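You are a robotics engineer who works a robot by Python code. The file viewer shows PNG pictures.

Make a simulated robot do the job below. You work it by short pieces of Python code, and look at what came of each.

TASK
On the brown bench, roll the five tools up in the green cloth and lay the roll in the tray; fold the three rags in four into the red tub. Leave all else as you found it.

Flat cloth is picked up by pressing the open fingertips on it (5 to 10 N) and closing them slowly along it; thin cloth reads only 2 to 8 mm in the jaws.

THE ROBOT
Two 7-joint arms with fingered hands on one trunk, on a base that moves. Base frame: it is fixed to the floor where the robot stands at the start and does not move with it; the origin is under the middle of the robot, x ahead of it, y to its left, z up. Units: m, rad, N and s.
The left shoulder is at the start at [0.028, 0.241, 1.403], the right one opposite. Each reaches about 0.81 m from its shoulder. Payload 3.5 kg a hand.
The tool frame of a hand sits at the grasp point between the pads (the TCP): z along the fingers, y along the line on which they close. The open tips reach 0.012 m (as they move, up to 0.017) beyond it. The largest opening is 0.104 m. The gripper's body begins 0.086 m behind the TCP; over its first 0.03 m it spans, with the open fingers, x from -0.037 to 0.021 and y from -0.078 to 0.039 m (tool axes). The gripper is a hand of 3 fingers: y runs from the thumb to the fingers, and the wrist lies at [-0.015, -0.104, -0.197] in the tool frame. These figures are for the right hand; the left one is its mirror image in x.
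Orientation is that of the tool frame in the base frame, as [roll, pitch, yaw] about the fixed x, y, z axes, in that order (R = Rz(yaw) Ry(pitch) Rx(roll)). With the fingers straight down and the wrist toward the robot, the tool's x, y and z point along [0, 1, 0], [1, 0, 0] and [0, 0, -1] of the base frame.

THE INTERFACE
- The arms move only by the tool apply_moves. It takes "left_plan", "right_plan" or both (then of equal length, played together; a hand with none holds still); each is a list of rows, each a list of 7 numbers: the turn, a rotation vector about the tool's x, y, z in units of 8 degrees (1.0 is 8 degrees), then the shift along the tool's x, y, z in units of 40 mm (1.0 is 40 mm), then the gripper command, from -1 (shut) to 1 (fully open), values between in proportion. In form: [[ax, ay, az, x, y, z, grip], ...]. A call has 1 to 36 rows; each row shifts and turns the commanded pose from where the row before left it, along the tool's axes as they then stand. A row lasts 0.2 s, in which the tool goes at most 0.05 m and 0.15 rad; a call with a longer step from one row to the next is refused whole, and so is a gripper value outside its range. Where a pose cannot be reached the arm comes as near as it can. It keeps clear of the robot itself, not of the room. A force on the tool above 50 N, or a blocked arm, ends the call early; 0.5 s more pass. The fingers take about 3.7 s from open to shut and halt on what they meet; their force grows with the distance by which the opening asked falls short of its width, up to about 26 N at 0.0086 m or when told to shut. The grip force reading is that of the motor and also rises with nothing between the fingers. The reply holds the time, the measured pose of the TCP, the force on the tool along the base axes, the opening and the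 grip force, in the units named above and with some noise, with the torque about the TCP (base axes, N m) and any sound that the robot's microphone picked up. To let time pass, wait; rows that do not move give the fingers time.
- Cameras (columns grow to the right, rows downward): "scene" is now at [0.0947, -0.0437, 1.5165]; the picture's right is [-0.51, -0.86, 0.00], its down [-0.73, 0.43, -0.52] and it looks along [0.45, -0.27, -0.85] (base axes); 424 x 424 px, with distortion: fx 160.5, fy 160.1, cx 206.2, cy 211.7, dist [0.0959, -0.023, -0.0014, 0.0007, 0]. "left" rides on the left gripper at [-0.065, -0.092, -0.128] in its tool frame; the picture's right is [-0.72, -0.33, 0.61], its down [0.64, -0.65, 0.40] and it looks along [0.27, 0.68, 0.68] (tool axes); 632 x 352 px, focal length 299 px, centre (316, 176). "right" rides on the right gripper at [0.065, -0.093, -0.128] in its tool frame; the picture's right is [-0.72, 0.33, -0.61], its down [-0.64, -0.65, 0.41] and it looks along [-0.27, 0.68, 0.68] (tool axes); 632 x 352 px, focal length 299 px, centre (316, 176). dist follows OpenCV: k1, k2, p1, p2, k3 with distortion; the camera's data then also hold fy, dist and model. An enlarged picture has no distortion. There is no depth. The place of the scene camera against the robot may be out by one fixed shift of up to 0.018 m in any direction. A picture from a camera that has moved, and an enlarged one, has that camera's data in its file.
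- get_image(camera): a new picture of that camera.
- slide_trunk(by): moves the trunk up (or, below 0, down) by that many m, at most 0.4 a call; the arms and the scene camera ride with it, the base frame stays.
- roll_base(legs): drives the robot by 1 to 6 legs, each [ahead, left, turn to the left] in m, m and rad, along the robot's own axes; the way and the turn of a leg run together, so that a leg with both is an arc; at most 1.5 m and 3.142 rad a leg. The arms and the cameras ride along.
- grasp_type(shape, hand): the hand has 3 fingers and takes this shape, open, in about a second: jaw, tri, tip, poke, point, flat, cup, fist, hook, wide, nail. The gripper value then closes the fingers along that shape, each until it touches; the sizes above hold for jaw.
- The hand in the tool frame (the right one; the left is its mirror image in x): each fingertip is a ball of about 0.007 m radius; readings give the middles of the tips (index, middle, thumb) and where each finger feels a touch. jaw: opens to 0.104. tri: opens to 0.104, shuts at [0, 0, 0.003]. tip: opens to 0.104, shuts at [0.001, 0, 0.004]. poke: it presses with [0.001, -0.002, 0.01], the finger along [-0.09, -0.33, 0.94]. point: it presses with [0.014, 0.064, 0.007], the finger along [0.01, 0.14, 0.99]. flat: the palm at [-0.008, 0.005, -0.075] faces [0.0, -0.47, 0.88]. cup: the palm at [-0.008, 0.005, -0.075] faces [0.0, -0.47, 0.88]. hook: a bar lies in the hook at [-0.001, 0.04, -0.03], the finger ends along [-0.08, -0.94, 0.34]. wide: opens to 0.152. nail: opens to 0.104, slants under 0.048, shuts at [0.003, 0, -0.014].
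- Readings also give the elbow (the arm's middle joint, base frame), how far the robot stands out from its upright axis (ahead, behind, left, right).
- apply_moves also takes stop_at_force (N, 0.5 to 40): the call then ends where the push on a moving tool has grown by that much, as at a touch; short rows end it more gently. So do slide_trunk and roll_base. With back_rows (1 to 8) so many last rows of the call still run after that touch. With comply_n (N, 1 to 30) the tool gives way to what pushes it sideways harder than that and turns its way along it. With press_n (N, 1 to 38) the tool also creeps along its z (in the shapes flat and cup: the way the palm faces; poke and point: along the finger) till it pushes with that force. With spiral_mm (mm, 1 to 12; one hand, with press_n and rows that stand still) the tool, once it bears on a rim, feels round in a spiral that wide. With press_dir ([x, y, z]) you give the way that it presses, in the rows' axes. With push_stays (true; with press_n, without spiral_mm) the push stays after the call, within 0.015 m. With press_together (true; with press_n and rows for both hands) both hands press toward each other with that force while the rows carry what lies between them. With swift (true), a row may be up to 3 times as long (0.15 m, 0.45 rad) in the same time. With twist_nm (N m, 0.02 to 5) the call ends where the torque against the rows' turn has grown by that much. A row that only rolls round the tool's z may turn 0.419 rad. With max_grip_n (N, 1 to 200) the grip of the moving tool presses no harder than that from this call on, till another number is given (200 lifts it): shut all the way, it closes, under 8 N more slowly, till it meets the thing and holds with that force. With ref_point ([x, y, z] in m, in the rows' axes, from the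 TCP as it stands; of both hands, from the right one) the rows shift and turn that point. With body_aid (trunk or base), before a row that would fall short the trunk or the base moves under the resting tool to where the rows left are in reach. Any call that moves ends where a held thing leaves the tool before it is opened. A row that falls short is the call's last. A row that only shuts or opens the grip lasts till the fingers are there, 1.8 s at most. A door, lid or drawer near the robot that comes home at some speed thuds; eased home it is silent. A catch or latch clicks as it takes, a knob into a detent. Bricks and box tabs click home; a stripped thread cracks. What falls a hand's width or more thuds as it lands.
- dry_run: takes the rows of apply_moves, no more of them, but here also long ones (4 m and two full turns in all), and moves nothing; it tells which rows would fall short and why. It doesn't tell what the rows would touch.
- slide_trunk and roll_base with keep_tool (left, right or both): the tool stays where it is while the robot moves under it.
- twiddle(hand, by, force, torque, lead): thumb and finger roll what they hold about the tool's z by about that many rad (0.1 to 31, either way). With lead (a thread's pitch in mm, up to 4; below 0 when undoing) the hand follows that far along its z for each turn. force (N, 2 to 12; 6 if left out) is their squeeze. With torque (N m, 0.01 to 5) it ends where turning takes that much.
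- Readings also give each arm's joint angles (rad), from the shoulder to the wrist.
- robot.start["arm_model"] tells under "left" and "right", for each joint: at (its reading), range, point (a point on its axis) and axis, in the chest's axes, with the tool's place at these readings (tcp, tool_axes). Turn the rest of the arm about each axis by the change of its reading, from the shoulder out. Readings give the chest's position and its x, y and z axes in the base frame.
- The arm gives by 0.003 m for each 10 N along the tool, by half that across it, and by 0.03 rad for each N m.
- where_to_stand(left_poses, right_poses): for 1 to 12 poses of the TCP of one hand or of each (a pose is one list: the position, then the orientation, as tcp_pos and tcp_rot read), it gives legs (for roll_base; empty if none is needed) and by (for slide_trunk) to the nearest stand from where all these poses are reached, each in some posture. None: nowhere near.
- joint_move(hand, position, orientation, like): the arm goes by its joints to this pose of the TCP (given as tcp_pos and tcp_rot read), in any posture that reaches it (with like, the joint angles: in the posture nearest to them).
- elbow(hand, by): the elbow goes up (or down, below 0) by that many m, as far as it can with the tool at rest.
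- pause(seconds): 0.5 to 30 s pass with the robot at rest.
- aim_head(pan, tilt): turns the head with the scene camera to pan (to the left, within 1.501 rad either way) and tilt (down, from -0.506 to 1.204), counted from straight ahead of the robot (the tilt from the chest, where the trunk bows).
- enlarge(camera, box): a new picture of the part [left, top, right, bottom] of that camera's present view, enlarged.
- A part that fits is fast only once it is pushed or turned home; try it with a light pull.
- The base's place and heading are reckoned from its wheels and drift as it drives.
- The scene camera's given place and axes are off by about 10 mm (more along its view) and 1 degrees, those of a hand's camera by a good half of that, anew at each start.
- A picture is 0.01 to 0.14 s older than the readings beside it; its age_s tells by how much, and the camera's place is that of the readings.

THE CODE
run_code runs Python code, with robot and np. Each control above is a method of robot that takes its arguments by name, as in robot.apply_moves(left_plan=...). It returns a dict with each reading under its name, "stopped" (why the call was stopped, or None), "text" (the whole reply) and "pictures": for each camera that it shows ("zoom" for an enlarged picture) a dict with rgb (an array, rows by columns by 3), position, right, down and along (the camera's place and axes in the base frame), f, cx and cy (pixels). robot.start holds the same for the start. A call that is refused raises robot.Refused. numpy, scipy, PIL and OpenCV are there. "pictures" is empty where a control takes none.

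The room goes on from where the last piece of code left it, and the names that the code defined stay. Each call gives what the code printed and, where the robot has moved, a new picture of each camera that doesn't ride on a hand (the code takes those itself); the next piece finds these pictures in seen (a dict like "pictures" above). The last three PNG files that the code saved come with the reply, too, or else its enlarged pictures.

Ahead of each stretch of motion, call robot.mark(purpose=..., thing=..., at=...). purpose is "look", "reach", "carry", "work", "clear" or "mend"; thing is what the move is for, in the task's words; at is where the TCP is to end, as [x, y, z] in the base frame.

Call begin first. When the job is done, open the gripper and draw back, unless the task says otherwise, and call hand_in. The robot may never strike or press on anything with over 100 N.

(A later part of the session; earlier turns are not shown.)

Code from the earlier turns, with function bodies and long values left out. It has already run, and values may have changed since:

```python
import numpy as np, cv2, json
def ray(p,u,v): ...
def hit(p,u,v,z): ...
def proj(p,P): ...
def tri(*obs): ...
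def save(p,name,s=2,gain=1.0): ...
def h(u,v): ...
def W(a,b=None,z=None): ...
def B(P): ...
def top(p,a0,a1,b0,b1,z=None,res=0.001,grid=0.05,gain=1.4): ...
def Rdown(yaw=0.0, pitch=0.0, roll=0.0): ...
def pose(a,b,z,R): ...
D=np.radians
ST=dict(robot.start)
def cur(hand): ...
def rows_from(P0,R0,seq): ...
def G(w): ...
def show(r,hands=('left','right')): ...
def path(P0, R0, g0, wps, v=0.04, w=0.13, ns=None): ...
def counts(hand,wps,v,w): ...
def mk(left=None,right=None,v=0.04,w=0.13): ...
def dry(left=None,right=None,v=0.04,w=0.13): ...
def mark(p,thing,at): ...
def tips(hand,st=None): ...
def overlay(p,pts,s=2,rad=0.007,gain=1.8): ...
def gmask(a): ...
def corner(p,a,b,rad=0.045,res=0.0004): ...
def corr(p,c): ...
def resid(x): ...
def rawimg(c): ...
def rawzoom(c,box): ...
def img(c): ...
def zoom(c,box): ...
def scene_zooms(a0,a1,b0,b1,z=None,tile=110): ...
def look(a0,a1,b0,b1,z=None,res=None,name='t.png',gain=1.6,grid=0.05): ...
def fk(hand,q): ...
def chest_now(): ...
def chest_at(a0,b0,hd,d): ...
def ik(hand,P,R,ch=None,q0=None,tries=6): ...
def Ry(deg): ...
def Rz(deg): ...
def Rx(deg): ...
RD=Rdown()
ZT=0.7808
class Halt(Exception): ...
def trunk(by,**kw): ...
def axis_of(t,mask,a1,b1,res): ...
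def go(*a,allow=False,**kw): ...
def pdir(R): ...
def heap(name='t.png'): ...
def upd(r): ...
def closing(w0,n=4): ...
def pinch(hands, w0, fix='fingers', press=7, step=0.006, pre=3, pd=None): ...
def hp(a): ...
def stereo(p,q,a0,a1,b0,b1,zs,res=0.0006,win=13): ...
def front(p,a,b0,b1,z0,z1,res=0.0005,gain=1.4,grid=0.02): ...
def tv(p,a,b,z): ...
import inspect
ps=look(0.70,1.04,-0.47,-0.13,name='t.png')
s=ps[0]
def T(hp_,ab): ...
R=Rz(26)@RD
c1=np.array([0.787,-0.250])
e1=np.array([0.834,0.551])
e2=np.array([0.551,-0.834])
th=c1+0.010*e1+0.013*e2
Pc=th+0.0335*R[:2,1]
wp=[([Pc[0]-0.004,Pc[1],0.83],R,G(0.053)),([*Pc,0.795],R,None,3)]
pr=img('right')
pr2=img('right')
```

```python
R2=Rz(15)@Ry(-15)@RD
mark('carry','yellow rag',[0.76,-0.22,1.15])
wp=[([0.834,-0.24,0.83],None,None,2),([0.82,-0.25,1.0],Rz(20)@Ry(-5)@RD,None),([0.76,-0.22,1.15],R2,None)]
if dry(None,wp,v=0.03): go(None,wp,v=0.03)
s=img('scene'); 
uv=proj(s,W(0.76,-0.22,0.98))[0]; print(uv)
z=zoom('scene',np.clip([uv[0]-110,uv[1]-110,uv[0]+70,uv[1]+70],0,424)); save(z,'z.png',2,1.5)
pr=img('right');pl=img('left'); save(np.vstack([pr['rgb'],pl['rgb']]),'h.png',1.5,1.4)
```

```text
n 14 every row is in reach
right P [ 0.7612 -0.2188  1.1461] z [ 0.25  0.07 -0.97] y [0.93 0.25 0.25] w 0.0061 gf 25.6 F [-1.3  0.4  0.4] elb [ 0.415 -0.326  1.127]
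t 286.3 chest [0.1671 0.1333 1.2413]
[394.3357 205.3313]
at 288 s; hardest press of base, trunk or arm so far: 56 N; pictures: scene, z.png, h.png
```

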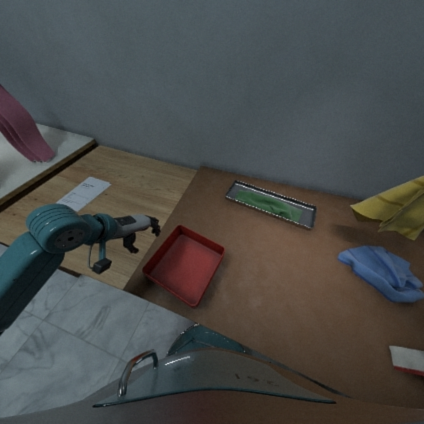

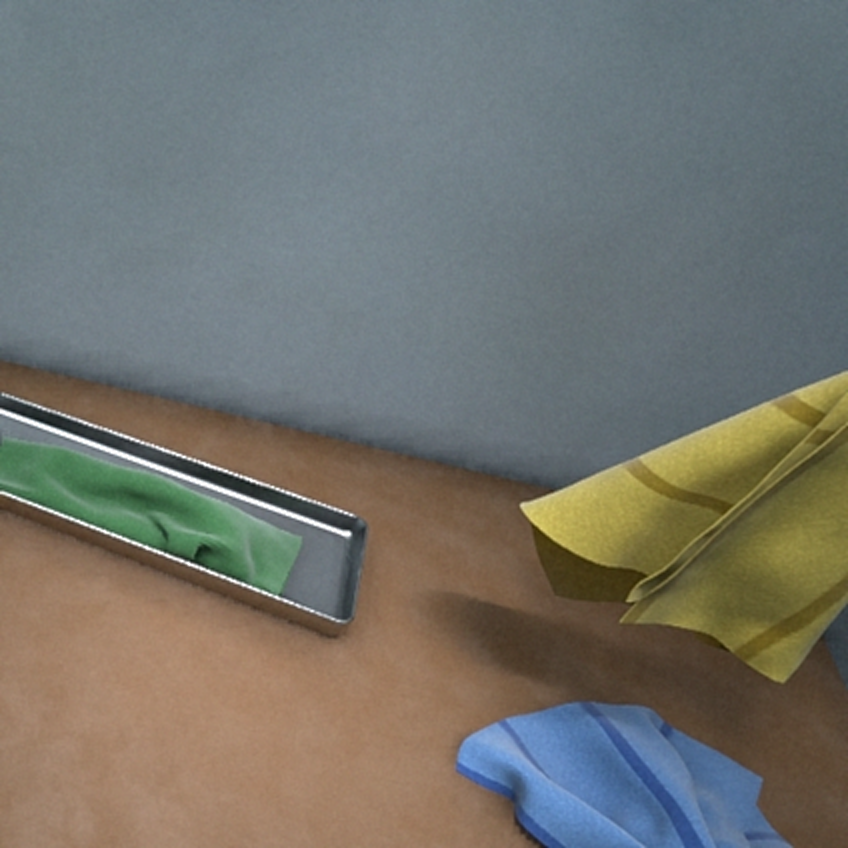

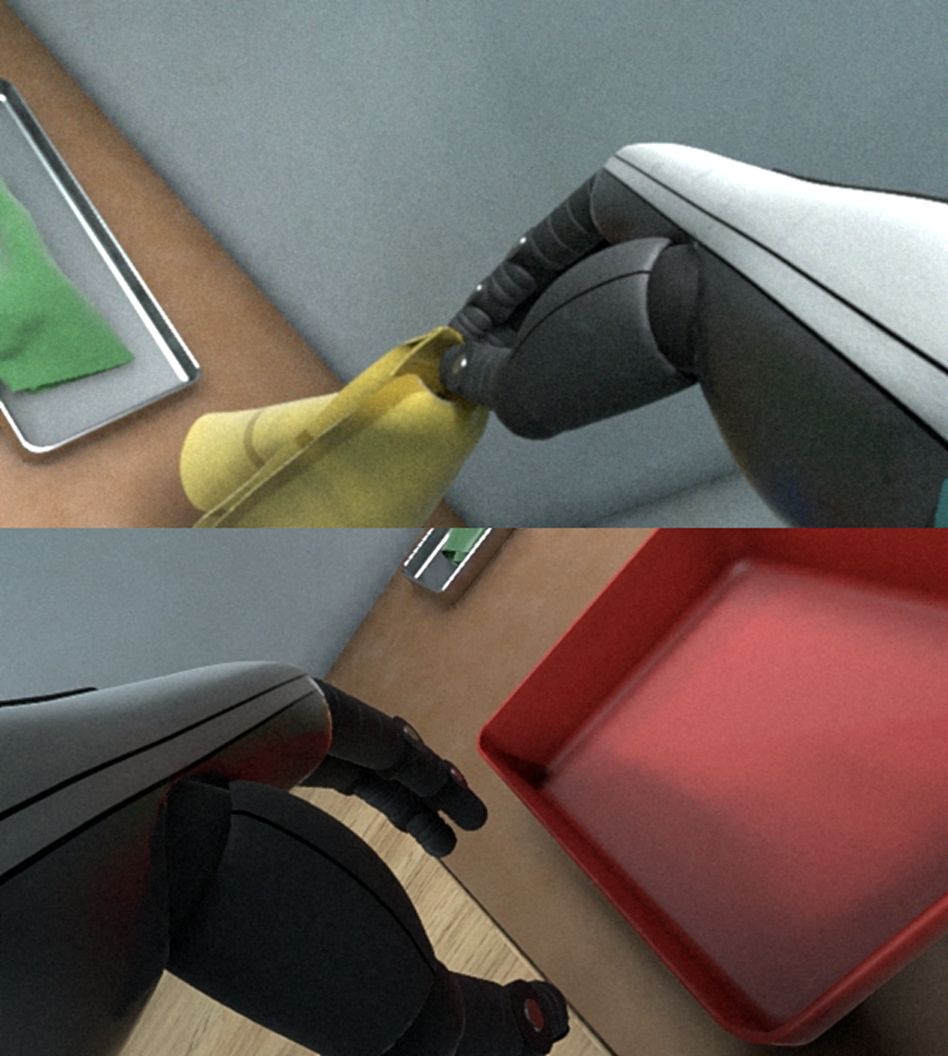

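```python
print({k:ST[k] for k in ST if 'base' in k or 'stand' in k}); show({})
ch=chest_at(0.10,0.12,D(-7),0.162)
print(ik('right',[0.55,-0.02,1.15],Rz(-12)@Ry(-15)@RD,ch))
# where things go when riding along
def ride(P,a0=0.135,b0=0.12,a1=0.10,b1=0.12,dh=-27): 
    return np.array([a1,b1,0])+Rz(dh)@(np.array(P)-[a0,b0,0])
print('L tcp',ride(cur('left')[0]),'L elb',ride(B(ST['left_elbow'])))
Pm=np.array([0.135,0.12,0])+Rz(27)@(np.array([0.55,-0.02,1.15])-[0.10,0.12,0]); print(Pm, ik('right',Pm,Rz(15)@Ry(-15)@RD))
```

```text
{'stands out': [0.52, 0.24, 0.49, 0.6], 'hardest press of base, trunk or arm so far': '56 N'}
left P [0.4449 0.4365 0.9055] z [-0.    0.01 -1.  ] y [ 0.95 -0.31 -0.01] w 0.0578 gf 0.0 F [ 0.4 -0.1  0.3] elb [0.1   0.553 1.   ]
right P [ 0.7612 -0.2188  1.1461] z [ 0.25  0.07 -0.97] y [0.93 0.25 0.25] w 0.0061 gf 25.6 F [-1.3  0.4  0.4] elb [ 0.415 -0.326  1.127]
t 286.3 chest [0.1671 0.1333 1.2413]
(np.float64(0.0), array([ 1.7 ,  0.48, -1.29,  2.26,  0.82, -1.95,  1.59]), array([ 0.398, -0.276,  1.249]), array([ 0.441, -0.012,  1.28 ]))
L tcp [0.5199 0.2613 0.9055] L elb [0.2656 0.5212 1.    ]
[0.5995 0.1996 1.15  ] (np.float64(0.0), array([ 1.64,  0.48, -1.25,  2.23,  0.78, -1.95,  1.53]), array([ 0.571, -0.099,  1.239]), array([0.499, 0.157, 1.28 ]))
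at 288 s; hardest press of base, trunk or arm so far: 56 N; pictures: none, as the robot has not moved
```

```python
mark('carry','yellow rag',[0.58,-0.03,1.165])
wp=[([0.58,-0.03,1.165],Rz(10)@Ry(-25)@RD,None)]
if dry(None,wp,v=0.03):
    go(None,wp,v=0.03)
    # leg: from (0.135,0.12,+20deg) to (0.10,0.12,-7deg)
    hd=D(20-13.5); d=np.array([-0.035,0.0]); leg=[float(d@[np.cos(hd),np.sin(hd)]),float(d@[-np.sin(hd),np.cos(hd)]),float(D(-27))]
    print(leg)
    r=upd(robot.roll_base(legs=[leg],keep_tool='right')); show(r); print([l for l in r['text'].split('\n') if 'base' in l])
s=img('scene'); P=cur('right')[0]
uv=proj(s,W(P[0],P[1],0.98))[0]; print(uv)
z=zoom('scene',np.clip([uv[0]-100,uv[1]-100,uv[0]+100,uv[1]+100],0,424)); save(z,'z.png',2,1.5)
pr=img('right');pl=img('left'); save(np.vstack([pr['rgb'],pl['rgb']]),'h.png',1.5,1.4)
```

```text
n 9 right hand would fall short: row 6, 7, 8, 9 (row 6: joint 4 at its end (1 is at the shoulder); short by 0.009 m and 0.017 rad; the last pose is in reach with the trunk moved by -0.2 m; with body_aid the robot looks for a place from which the rows are in reach)
[393.6871 204.9426]
at 289 s; hardest press of base, trunk or arm so far: 56 N; pictures: scene, z.png, h.png
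```

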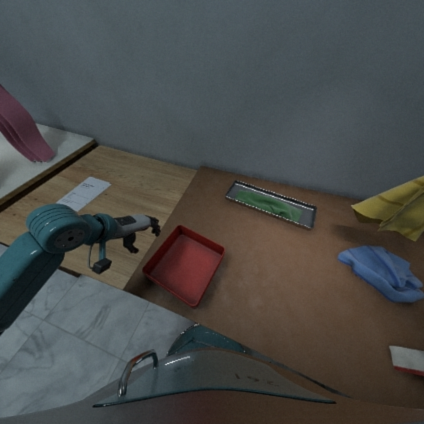

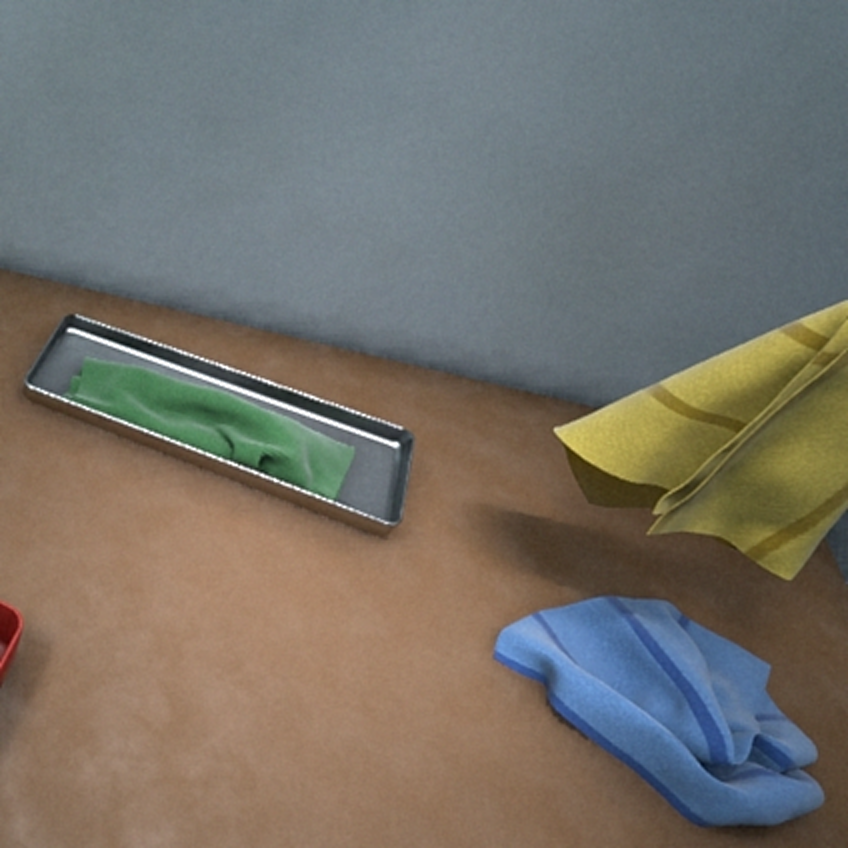

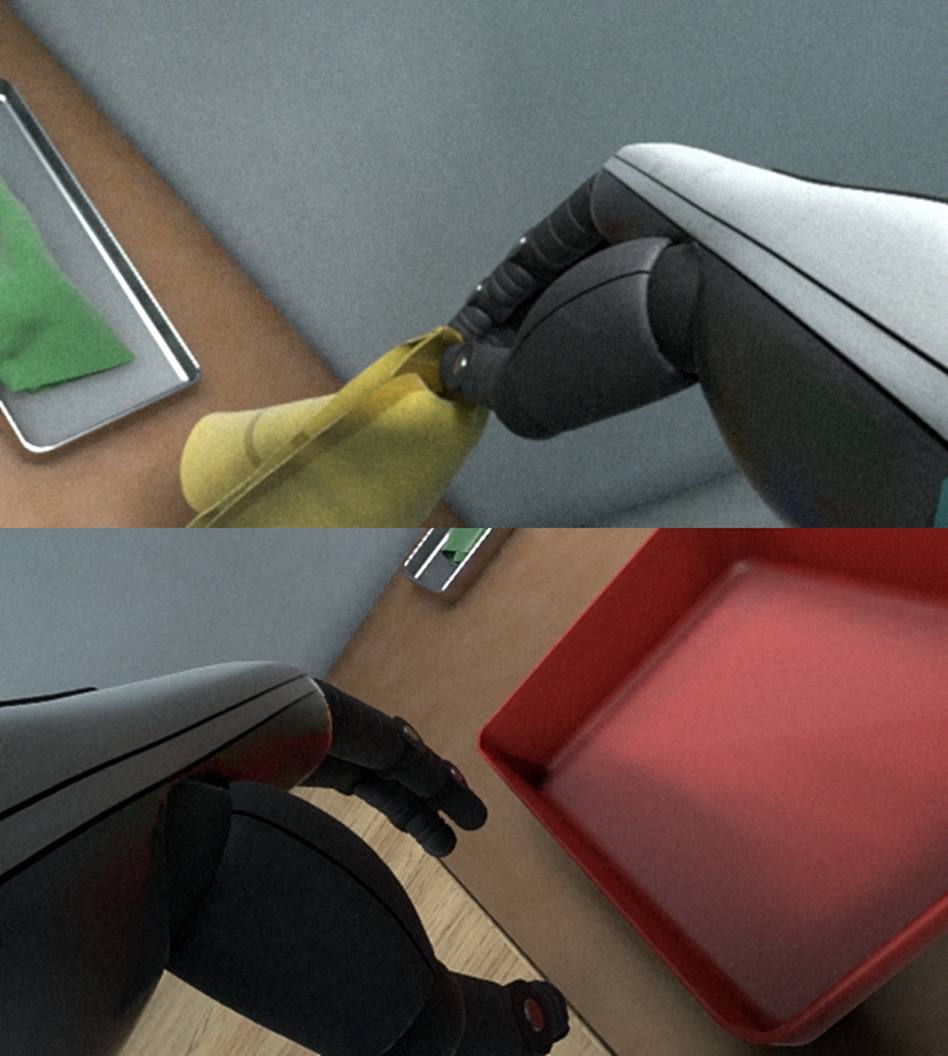

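```python
mark('carry','yellow rag',[0.60,-0.03,1.16])
hd=D(20-13.5); d=np.array([-0.035,0.0]); leg=[float(d@[np.cos(hd),np.sin(hd)]),float(d@[-np.sin(hd),np.cos(hd)]),float(D(-27))]
r=upd(robot.roll_base(legs=[leg],keep_tool='right')); show(r); print([l for l in r['text'].split('\n') if 'base' in l])
wp=[([0.60,-0.03,1.16],Rz(10)@Ry(-20)@RD,None)]
if not r['stopped'] and dry(None,wp,v=0.03): go(None,wp,v=0.03)
s=img('scene'); P=cur('right')[0]
uv=proj(s,W(P[0],P[1],0.98))[0]; print(uv)
z=zoom('scene',np.clip([uv[0]-100,uv[1]-100,uv[0]+100,uv[1]+100],0,424)); save(z,'z.png',2,1.5)
pr=img('right');pl=img('left'); save(np.vstack([pr['rgb'],pl['rgb']]),'h.png',1.5,1.4)
```

```text
left P [0.5188 0.2622 0.9055] z [-0.    0.01 -1.  ] y [ 0.71 -0.71 -0.01] w 0.0578 gf 0.0 F [ 0.7 -0.3 -0.1] elb [0.263 0.52  1.   ]
right P [ 0.7631 -0.2162  1.1469] z [ 0.25  0.07 -0.97] y [0.93 0.26 0.25] w 0.0061 gf 26.0 F [-1.1  0.3  0. ] elb [ 0.38  -0.277  1.171]
t 294.0 chest [0.1342 0.1165 1.2413]
['hardest press of base, trunk or arm so far: 56 N']
n 9 every row is in reach
right P [ 0.5998 -0.0301  1.1599] z [ 0.34  0.06 -0.94] y [0.92 0.17 0.34] w 0.0061 gf 26.1 F [-0.5 -0.3  0.7] elb [ 0.366 -0.25   1.104]
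t 296.6 chest [0.1343 0.1161 1.2413]
[236.2128 196.2617]
at 298 s; hardest press of base, trunk or arm so far: 56 N; pictures: scene, z.png, h.png
```

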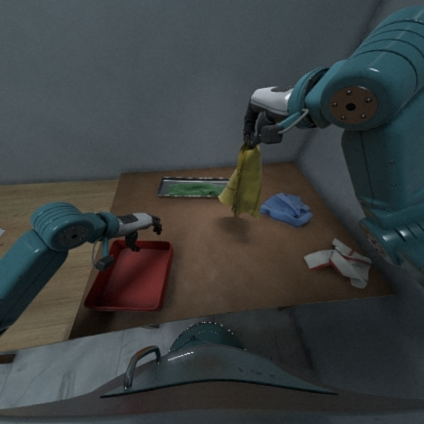

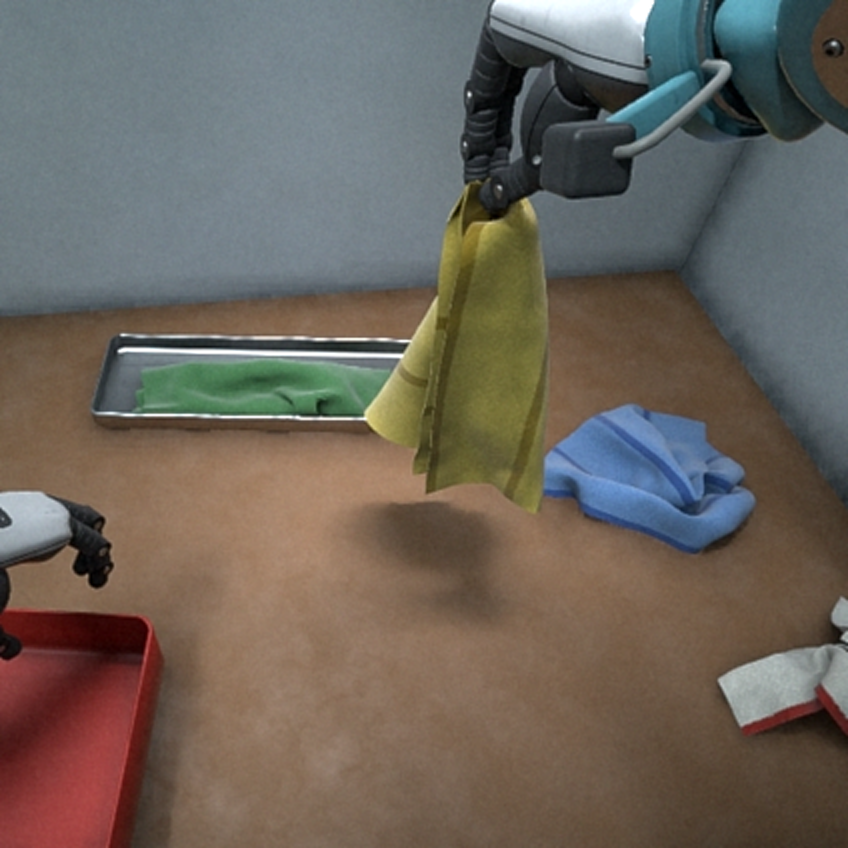

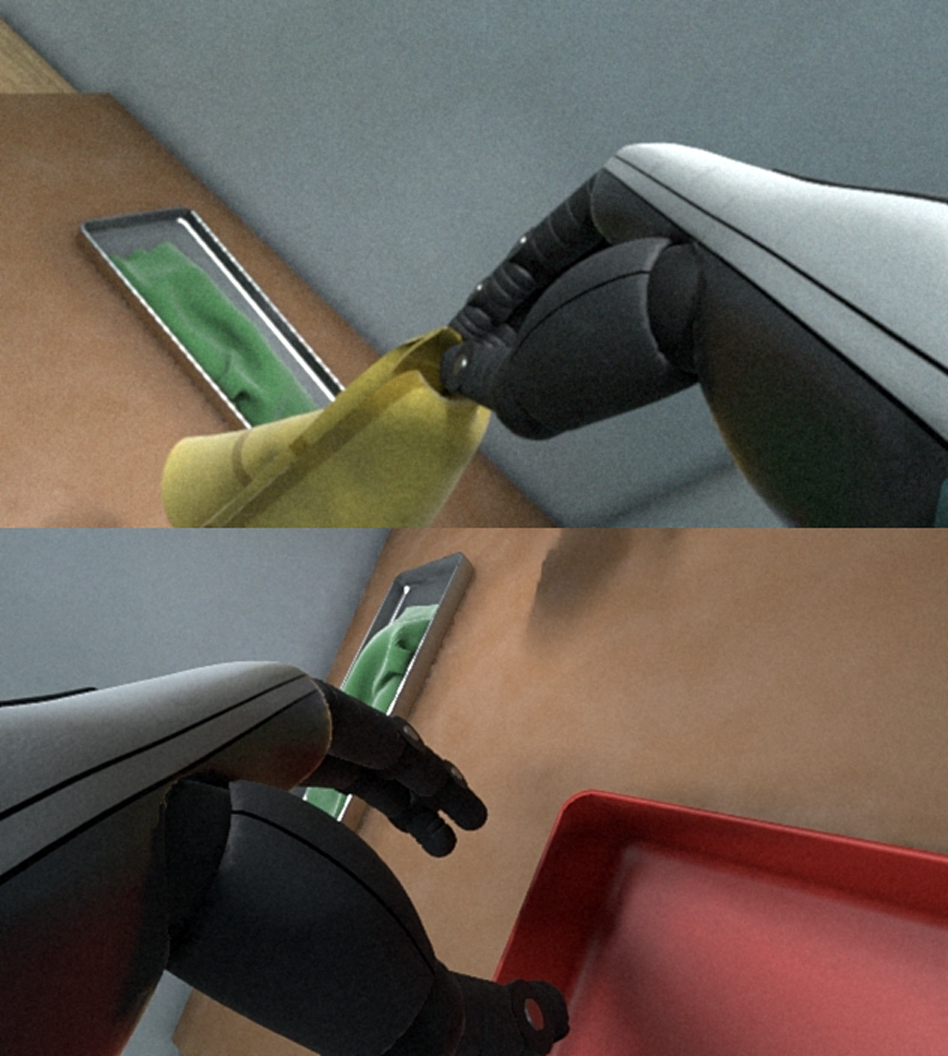

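```python
z1=zoom('scene',[210,135,275,200]); z2=zoom('scene',[210,165,275,230])
save(np.hstack([z1['rgb'],z2['rgb']]),'z.png',2,1.9)
z3=zoom('right',[80,190,360,352]); save(z3,'h.png',2,1.5)
```

```text
at 301 s; hardest press of base, trunk or arm so far: 56 N; pictures: z.png, h.png
```

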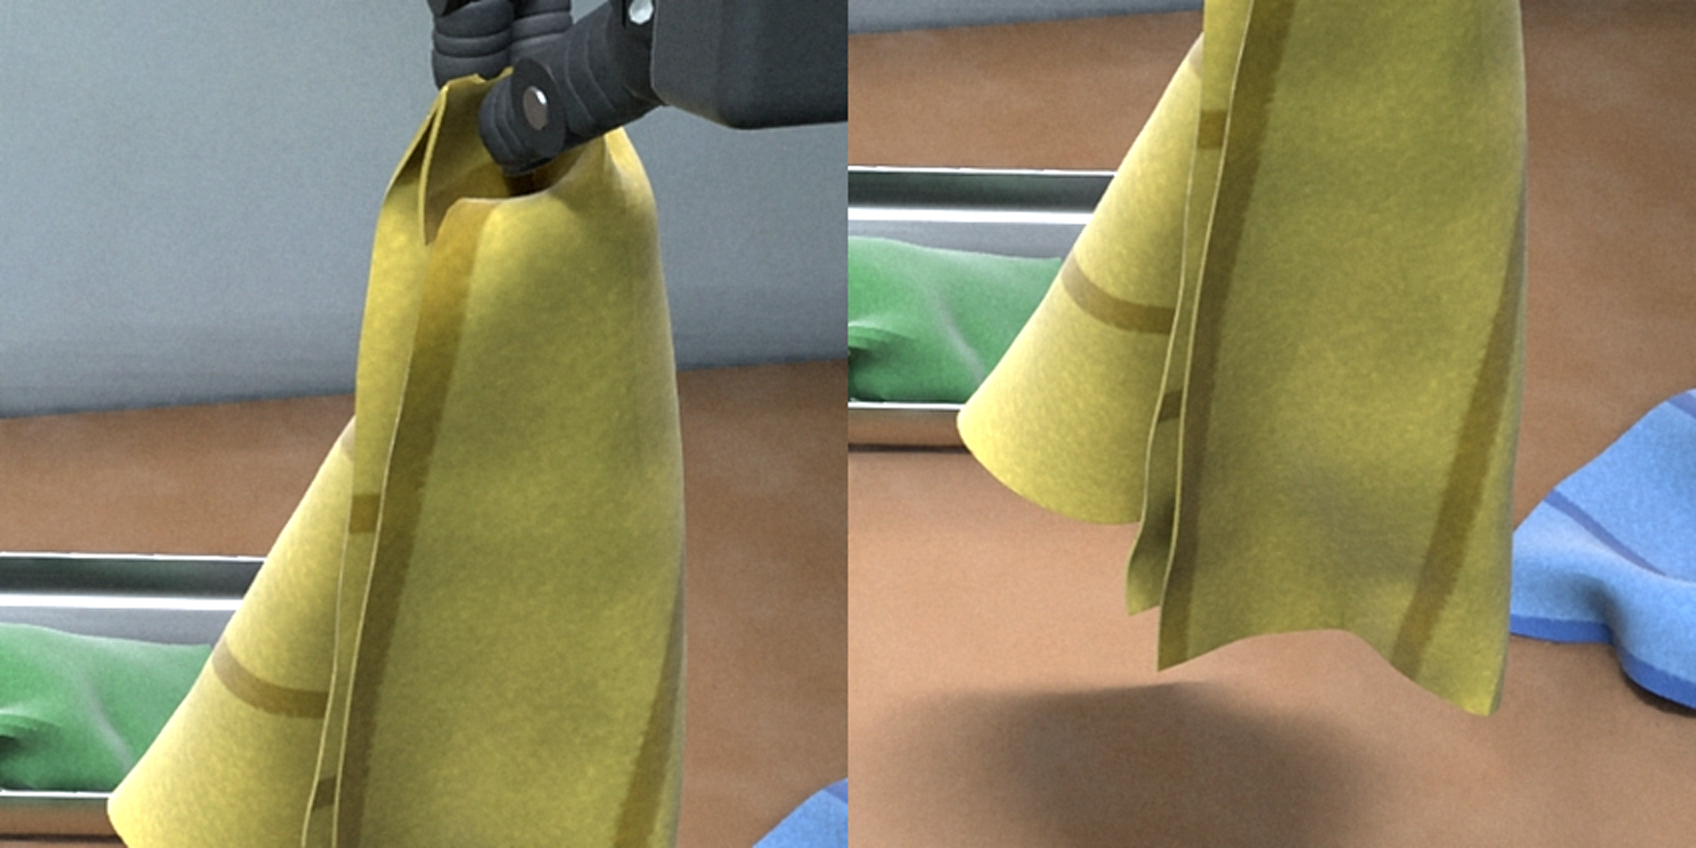

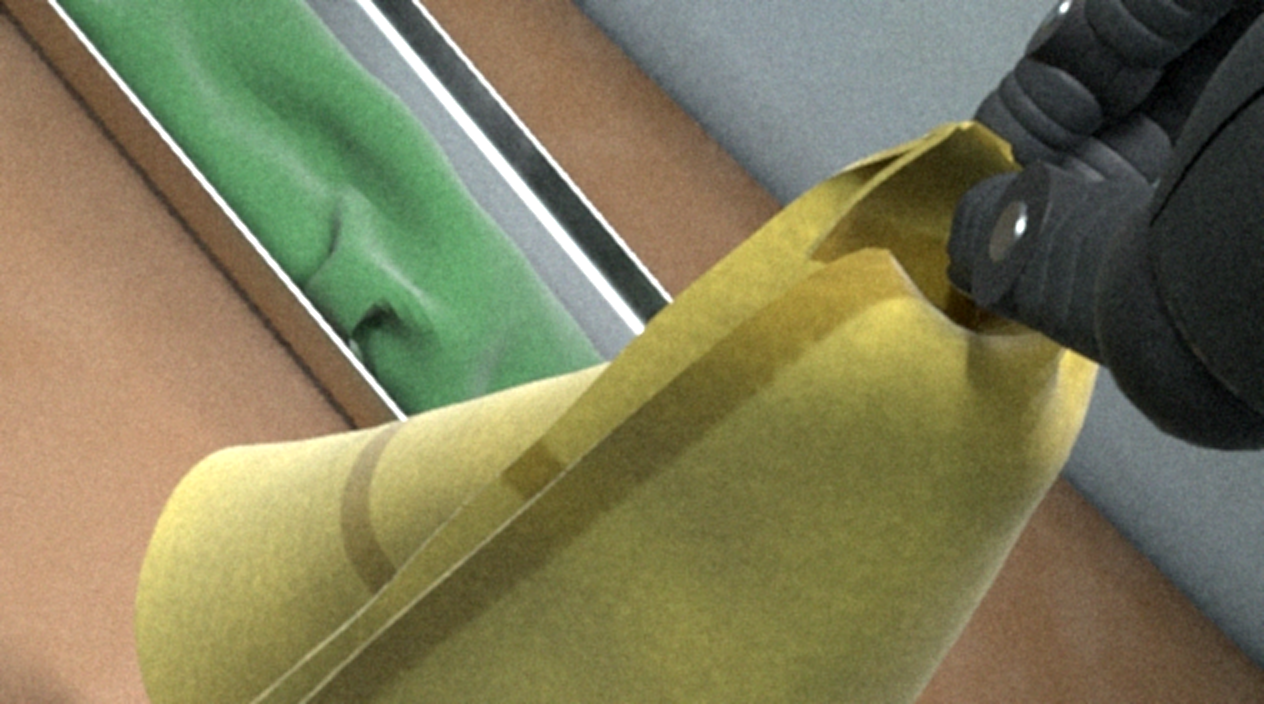

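```python
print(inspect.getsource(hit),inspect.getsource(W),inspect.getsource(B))
for z in (0.86,0.88,0.90,0.92,0.94):
    print(z,B(hit(z2,155,335,z)).round(3),B(hit(z2,141,307,z)).round(3),B(hit(z2,322,357,z)).round(3),B(hit(z2,55,211,z)).round(3))
print(Rx(-70)@RD)
for roll in (-50,-70,-90):
    for yaw in (0,20,-20):
        print(roll,yaw,ik('left',[0.57,0.02,0.90],Rz(yaw)@Rx(roll)@RD))
```

```text
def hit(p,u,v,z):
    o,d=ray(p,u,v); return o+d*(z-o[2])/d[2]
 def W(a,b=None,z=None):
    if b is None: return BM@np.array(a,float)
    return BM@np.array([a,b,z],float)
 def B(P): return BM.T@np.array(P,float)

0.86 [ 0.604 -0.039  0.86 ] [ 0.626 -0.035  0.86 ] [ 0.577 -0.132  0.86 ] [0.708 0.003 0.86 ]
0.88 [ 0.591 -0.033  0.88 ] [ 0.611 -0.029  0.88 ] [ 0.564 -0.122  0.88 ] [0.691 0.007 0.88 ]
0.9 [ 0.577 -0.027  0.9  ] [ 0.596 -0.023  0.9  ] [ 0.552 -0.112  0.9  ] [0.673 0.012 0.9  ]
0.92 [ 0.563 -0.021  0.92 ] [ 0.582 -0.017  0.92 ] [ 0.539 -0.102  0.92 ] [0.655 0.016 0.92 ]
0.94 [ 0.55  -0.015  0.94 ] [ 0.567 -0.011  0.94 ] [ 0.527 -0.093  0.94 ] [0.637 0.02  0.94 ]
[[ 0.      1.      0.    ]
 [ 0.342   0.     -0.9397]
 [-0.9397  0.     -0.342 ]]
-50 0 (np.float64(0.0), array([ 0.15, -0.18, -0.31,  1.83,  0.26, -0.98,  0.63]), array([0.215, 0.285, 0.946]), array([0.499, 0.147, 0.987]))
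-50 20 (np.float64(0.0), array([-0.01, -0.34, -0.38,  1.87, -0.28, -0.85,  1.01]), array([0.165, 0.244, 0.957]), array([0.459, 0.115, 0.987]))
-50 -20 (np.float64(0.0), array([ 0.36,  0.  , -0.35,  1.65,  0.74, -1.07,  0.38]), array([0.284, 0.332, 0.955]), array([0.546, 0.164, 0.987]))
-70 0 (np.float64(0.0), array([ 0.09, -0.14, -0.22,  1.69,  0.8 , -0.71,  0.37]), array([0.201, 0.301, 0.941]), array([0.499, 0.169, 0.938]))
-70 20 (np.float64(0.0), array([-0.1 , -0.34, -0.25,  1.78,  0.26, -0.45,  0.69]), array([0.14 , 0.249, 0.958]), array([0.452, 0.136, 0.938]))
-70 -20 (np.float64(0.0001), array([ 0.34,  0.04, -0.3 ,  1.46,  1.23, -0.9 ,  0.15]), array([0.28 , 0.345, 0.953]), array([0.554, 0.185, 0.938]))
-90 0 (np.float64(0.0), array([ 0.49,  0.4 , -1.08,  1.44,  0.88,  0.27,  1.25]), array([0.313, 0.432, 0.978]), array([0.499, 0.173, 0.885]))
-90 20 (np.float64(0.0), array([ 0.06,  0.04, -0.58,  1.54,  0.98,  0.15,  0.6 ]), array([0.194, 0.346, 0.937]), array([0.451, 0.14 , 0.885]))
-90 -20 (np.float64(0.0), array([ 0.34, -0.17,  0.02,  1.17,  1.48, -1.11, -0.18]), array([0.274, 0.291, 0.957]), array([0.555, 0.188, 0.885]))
at 301 s; hardest press of base, trunk or arm so far: 56 N; pictures: none, as the robot has not moved
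```

```python
RL=Rx(-55)@RD
mark('reach','yellow rag',[0.58,0.06,0.915])
wp=[([0.575,0.065,0.92],RL,G(0.035))]
if dry(wp,None,v=0.03): go(wp,None,v=0.03)
pl=img('left'); s=img('scene'); z2=zoom('scene',[200,165,265,230])
save(pl,'h.png',2,1.4); save(z2,'z.png',2,1.8)
```

```text
n 10 every row is in reach
left P [0.5746 0.0654 0.9206] z [-0.   -0.82 -0.57] y [ 1.  0. -0.] w 0.035 gf 0.0 F [-0.1  1.8  2.8] elb [0.242 0.377 0.943]
t 303.8 chest [0.1341 0.1166 1.2415]
at 304 s; hardest press of base, trunk or arm so far: 56 N; pictures: scene, h.png, z.png
```

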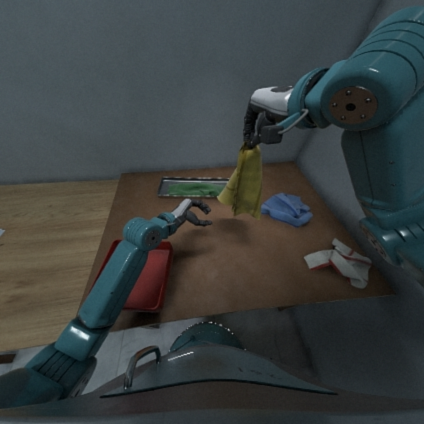

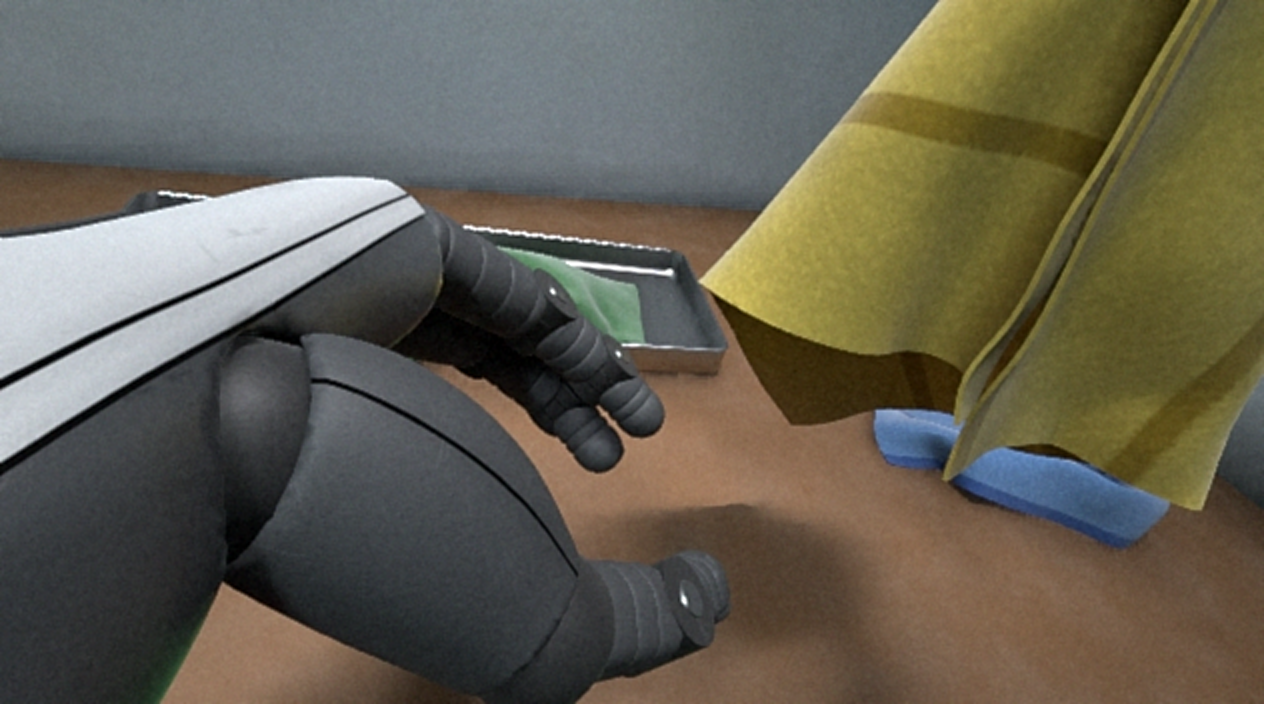

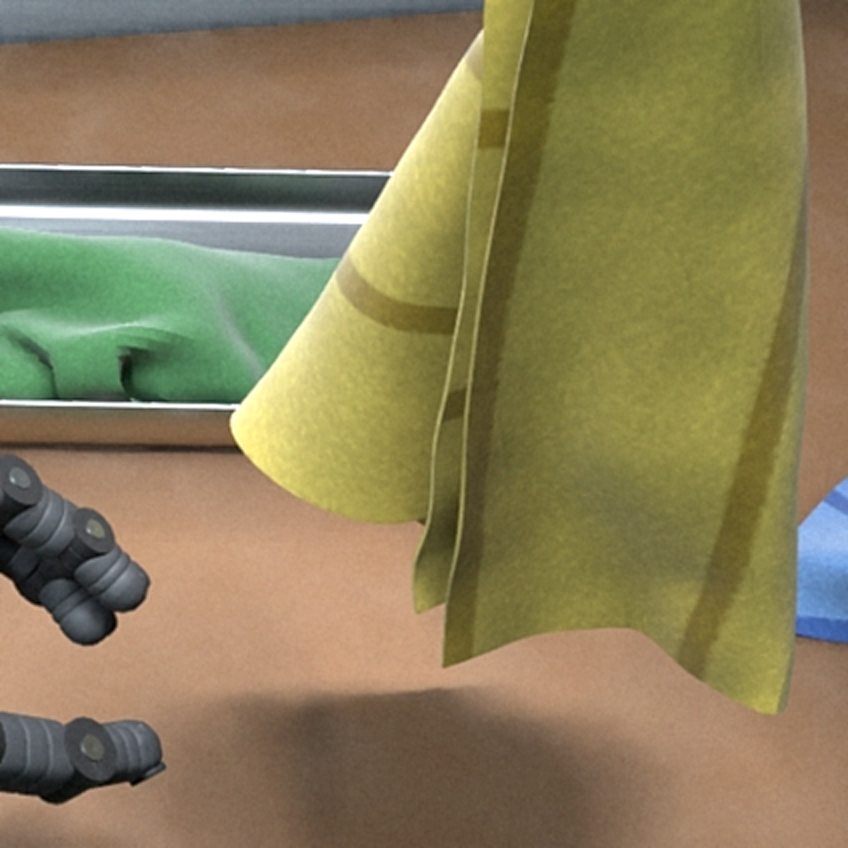

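```python
def T2(p,uv,q,uv2):
    X,e=tri((p,*h(*uv)),(q,*h(*uv2))); return B(X).round(4),round(float(e[0]),4)
print('c4',T2(pl,(944,481),z2,(443,667)))
print('c2',T2(pl,(957,425),z2,(417,612)))
print('fold',T2(pl,(1200,510),z2,(778,713)))
print('stripe',T2(pl,(1128,472),z2,(690,675)))
print('lobe',T2(pl,(700,283),z2,(232,425)))
zl=zoom('left',[440,120,580,260]); save(zl,'h.png',2,1.7); print(zl['rgb'].shape)
print(B(tips('left')[0]),B(tips('left')[1]),B(tips('left')[2]))
print([ (proj(z2,t)[0]*2).round() for t in tips('left')],[ (proj(pl,t)[0]*2).round() for t in tips('left')])
```

```text
c4 (array([ 0.56  , -0.0202,  0.9254]), 0.0004)
c2 (array([ 0.5629, -0.0111,  0.9467]), 0.0003)
fold (array([ 0.5321, -0.0984,  0.9307]), 0.0005)
stripe (array([ 0.5459, -0.0793,  0.9335]), 0.0008)
lobe (array([0.6448, 0.0216, 0.933 ]), 0.0016)
(352, 632, 3)
[0.5996 0.0583 0.9231] [0.5999 0.0675 0.9095] [0.5503 0.0627 0.9184]
[array([118., 582.]), array([ 84., 616.]), array([128., 748.])] [array([645., 408.]), array([604., 443.]), array([698., 581.])]
at 304 s; hardest press of base, trunk or arm so far: 56 N; pictures: h.png
```

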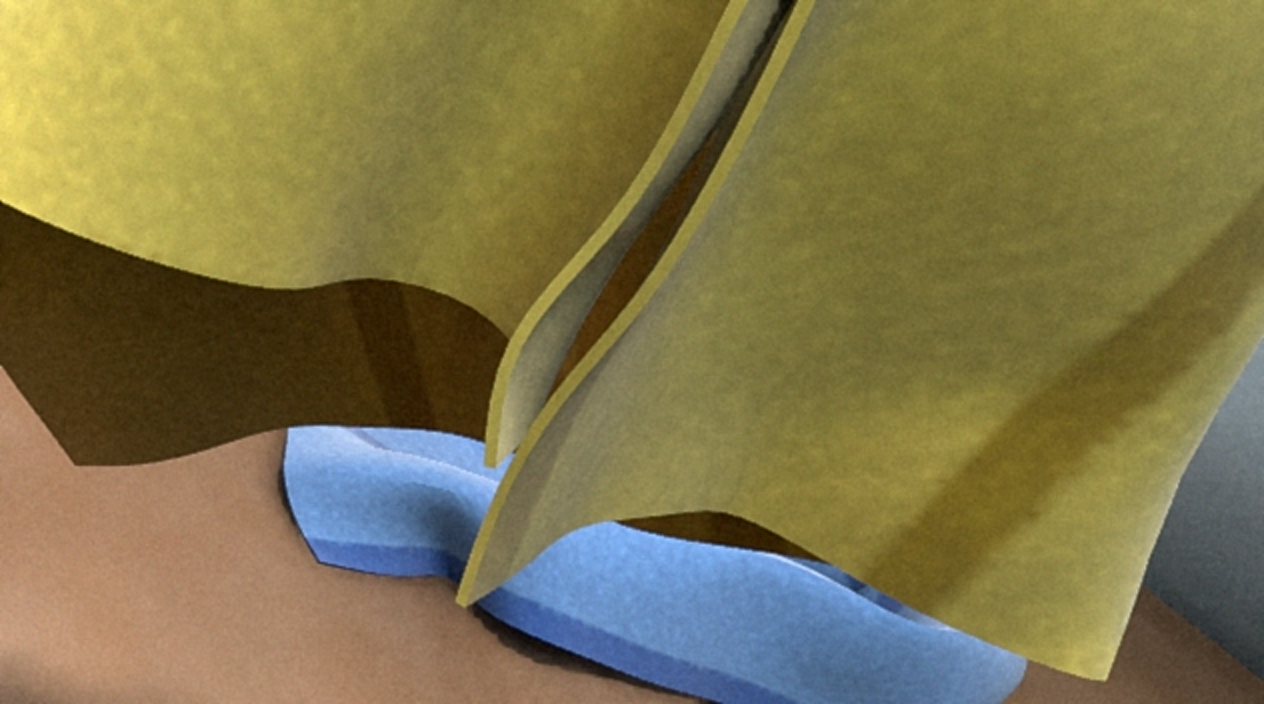

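```python
RL=Rz(-10)@Rx(-78)@RD
Pg=np.array([0.558,-0.030,0.932])
mark('reach','yellow rag',Pg)
wp=[([0.565,0.012,0.930],RL,G(0.025)),(Pg,RL,None,3)]
if dry(wp,None,v=0.03): go(wp,None,v=0.03)
zl=zoom('left',[270,170,430,320]); z2=zoom('scene',[210,190,255,235])
save(zl,'h.png',2,1.6); save(z2,'z.png',2,1.8)
```

```text
n 7 every row is in reach
left P [ 0.5579 -0.0306  0.9317] z [-0.17 -0.96 -0.21] y [ 0.98 -0.17 -0.  ] w 0.0232 gf 0.0 F [1.3 2.2 4.9] elb [0.289 0.376 0.957]
t 305.7 chest [0.1343 0.1164 1.2412]
at 306 s; hardest press of base, trunk or arm so far: 56 N; pictures: scene, h.png, z.png
```

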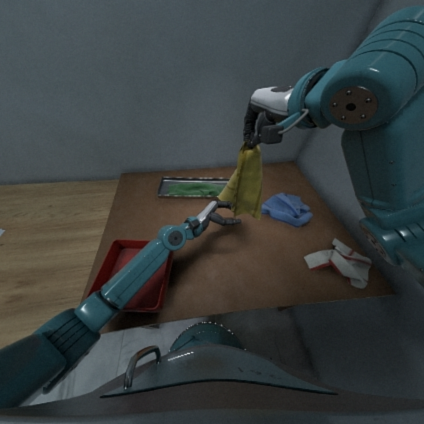

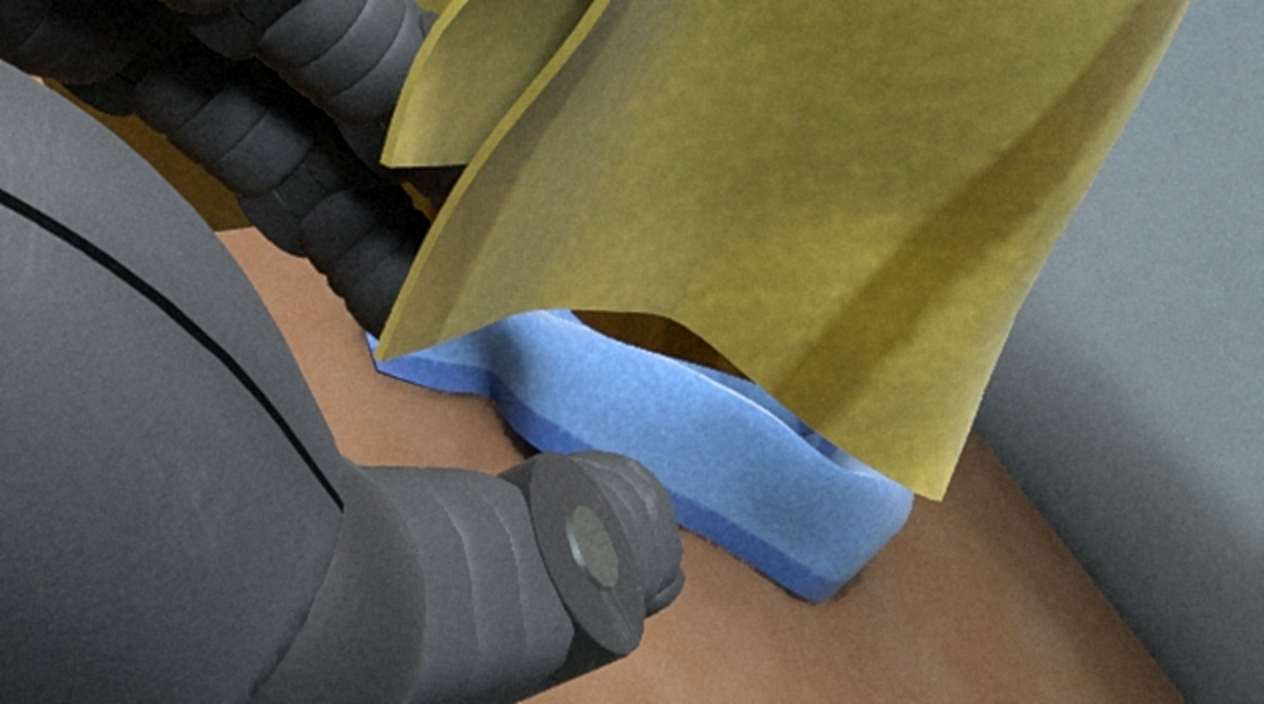

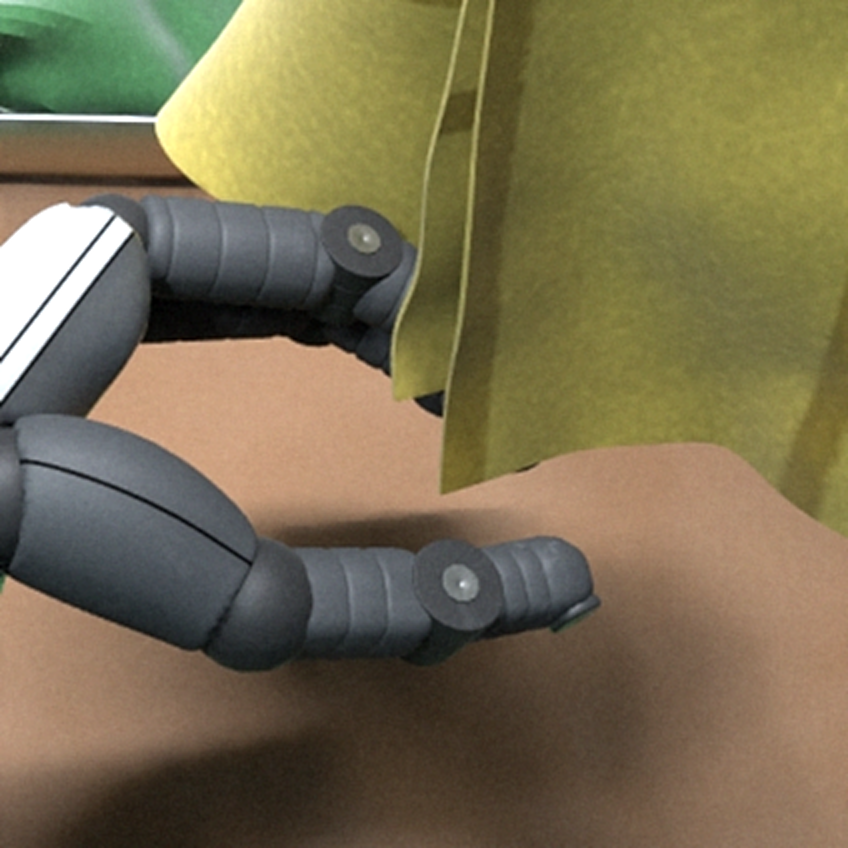

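```python
go([(None,None,-1,2)],None,max_grip_n=200,allow=True)
print(ST['left_touch'])
zl=zoom('left',[270,170,430,320]); z2=zoom('scene',[210,190,255,235])
save(zl,'h.png',2,1.6); save(z2,'z.png',2,1.8)
```

```text
left P [ 0.558  -0.0303  0.9316] z [-0.17 -0.96 -0.21] y [ 0.98 -0.17  0.  ] w 0.0 gf 26.3 F [1.1 2.5 5. ] elb [0.289 0.376 0.957]
t 308.4 chest [0.1342 0.1164 1.2412]
[[-0.0066, 0.0109, 0.0108], None, None]
at 309 s; hardest press of base, trunk or arm so far: 56 N; pictures: scene, h.png, z.png
```

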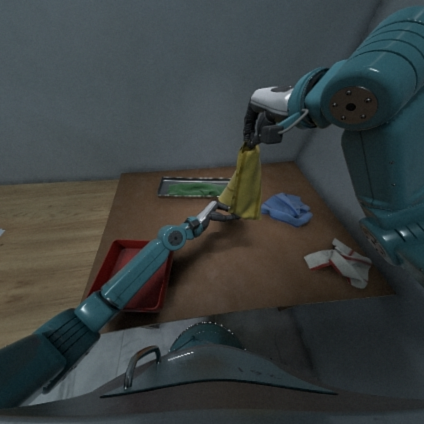

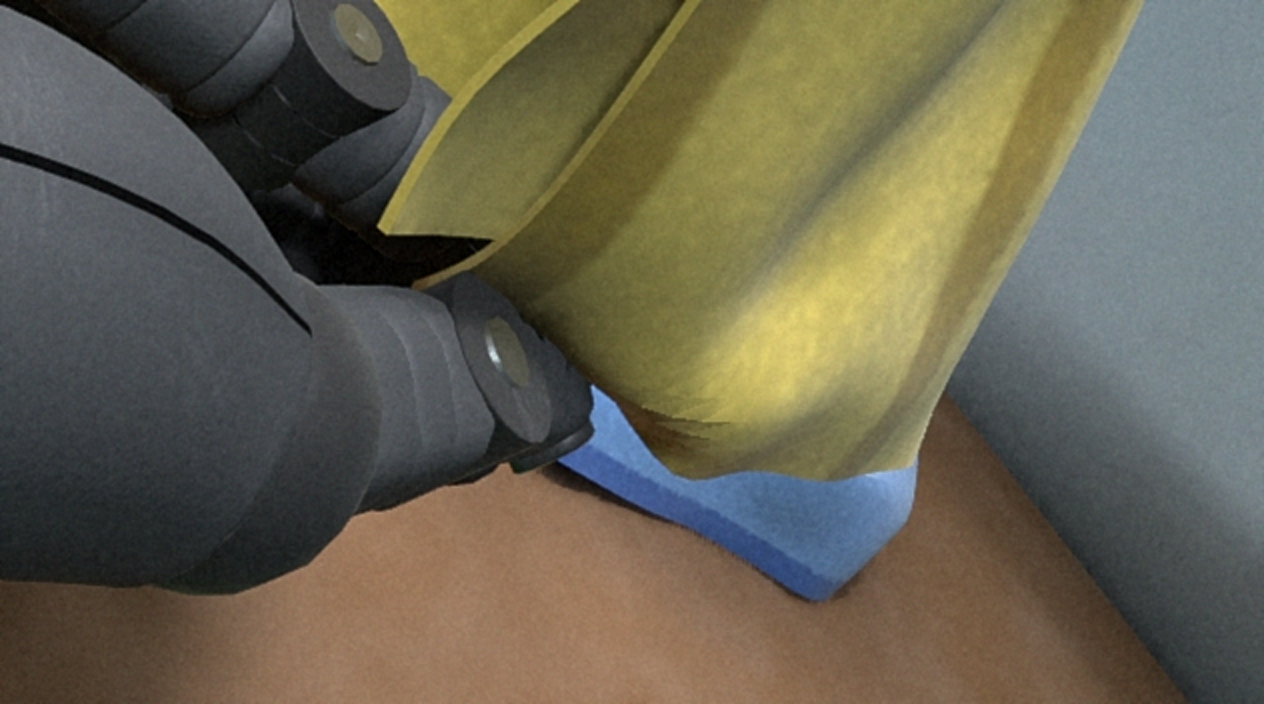

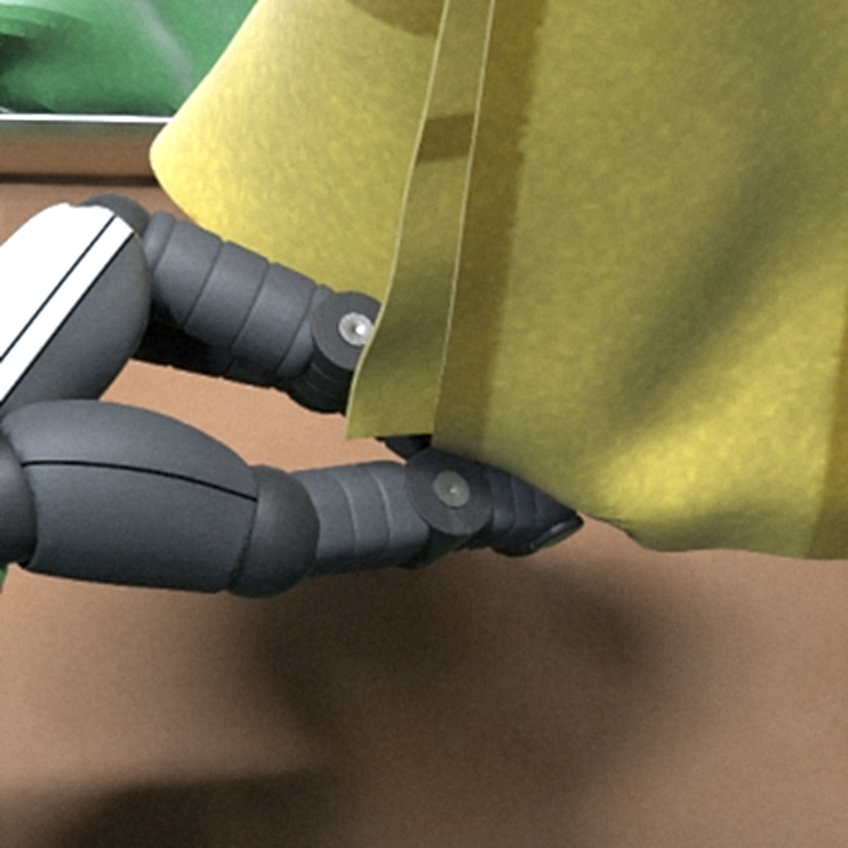

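```python
mark('work','yellow rag',[0.56,0.10,1.09])
L=[([0.555,0.035,0.955],Rz(-8)@Rx(-60)@RD,None)]
Rr=[([0.59,-0.06,1.145],Rz(10)@Ry(-20)@RD,None)]
print(np.linalg.norm(np.array(L[0][0])-Rr[0][0]),np.linalg.norm(cur('left')[0]-cur('right')[0]))
if dry(L,Rr,v=0.025): go(L,Rr,v=0.025,allow=True)
print(ST['left_touch'])
pl=img('left'); z2=zoom('scene',[190,130,300,240])
save(pl,'h.png',2,1.5); save(z2,'z.png',2,1.8)
```

```text
0.2152905014161099 0.23213950547030976
n 3 every row is in reach
left P [0.5552 0.0353 0.9552] z [-0.12 -0.86 -0.5 ] y [ 0.99 -0.14  0.  ] w 0.0 gf 25.6 F [0.6 1.8 3.5] elb [0.277 0.404 0.956]
right P [ 0.5906 -0.0604  1.1452] z [ 0.34  0.06 -0.94] y [0.93 0.16 0.34] w 0.0061 gf 26.2 F [-0.7  0.7  0.7] elb [ 0.344 -0.274  1.091]
t 310.7 chest [0.1342 0.1163 1.2412]
[[-0.0066, 0.0109, 0.0108], None, None]
at 311 s; hardest press of base, trunk or arm so far: 56 N; pictures: scene, h.png, z.png
```

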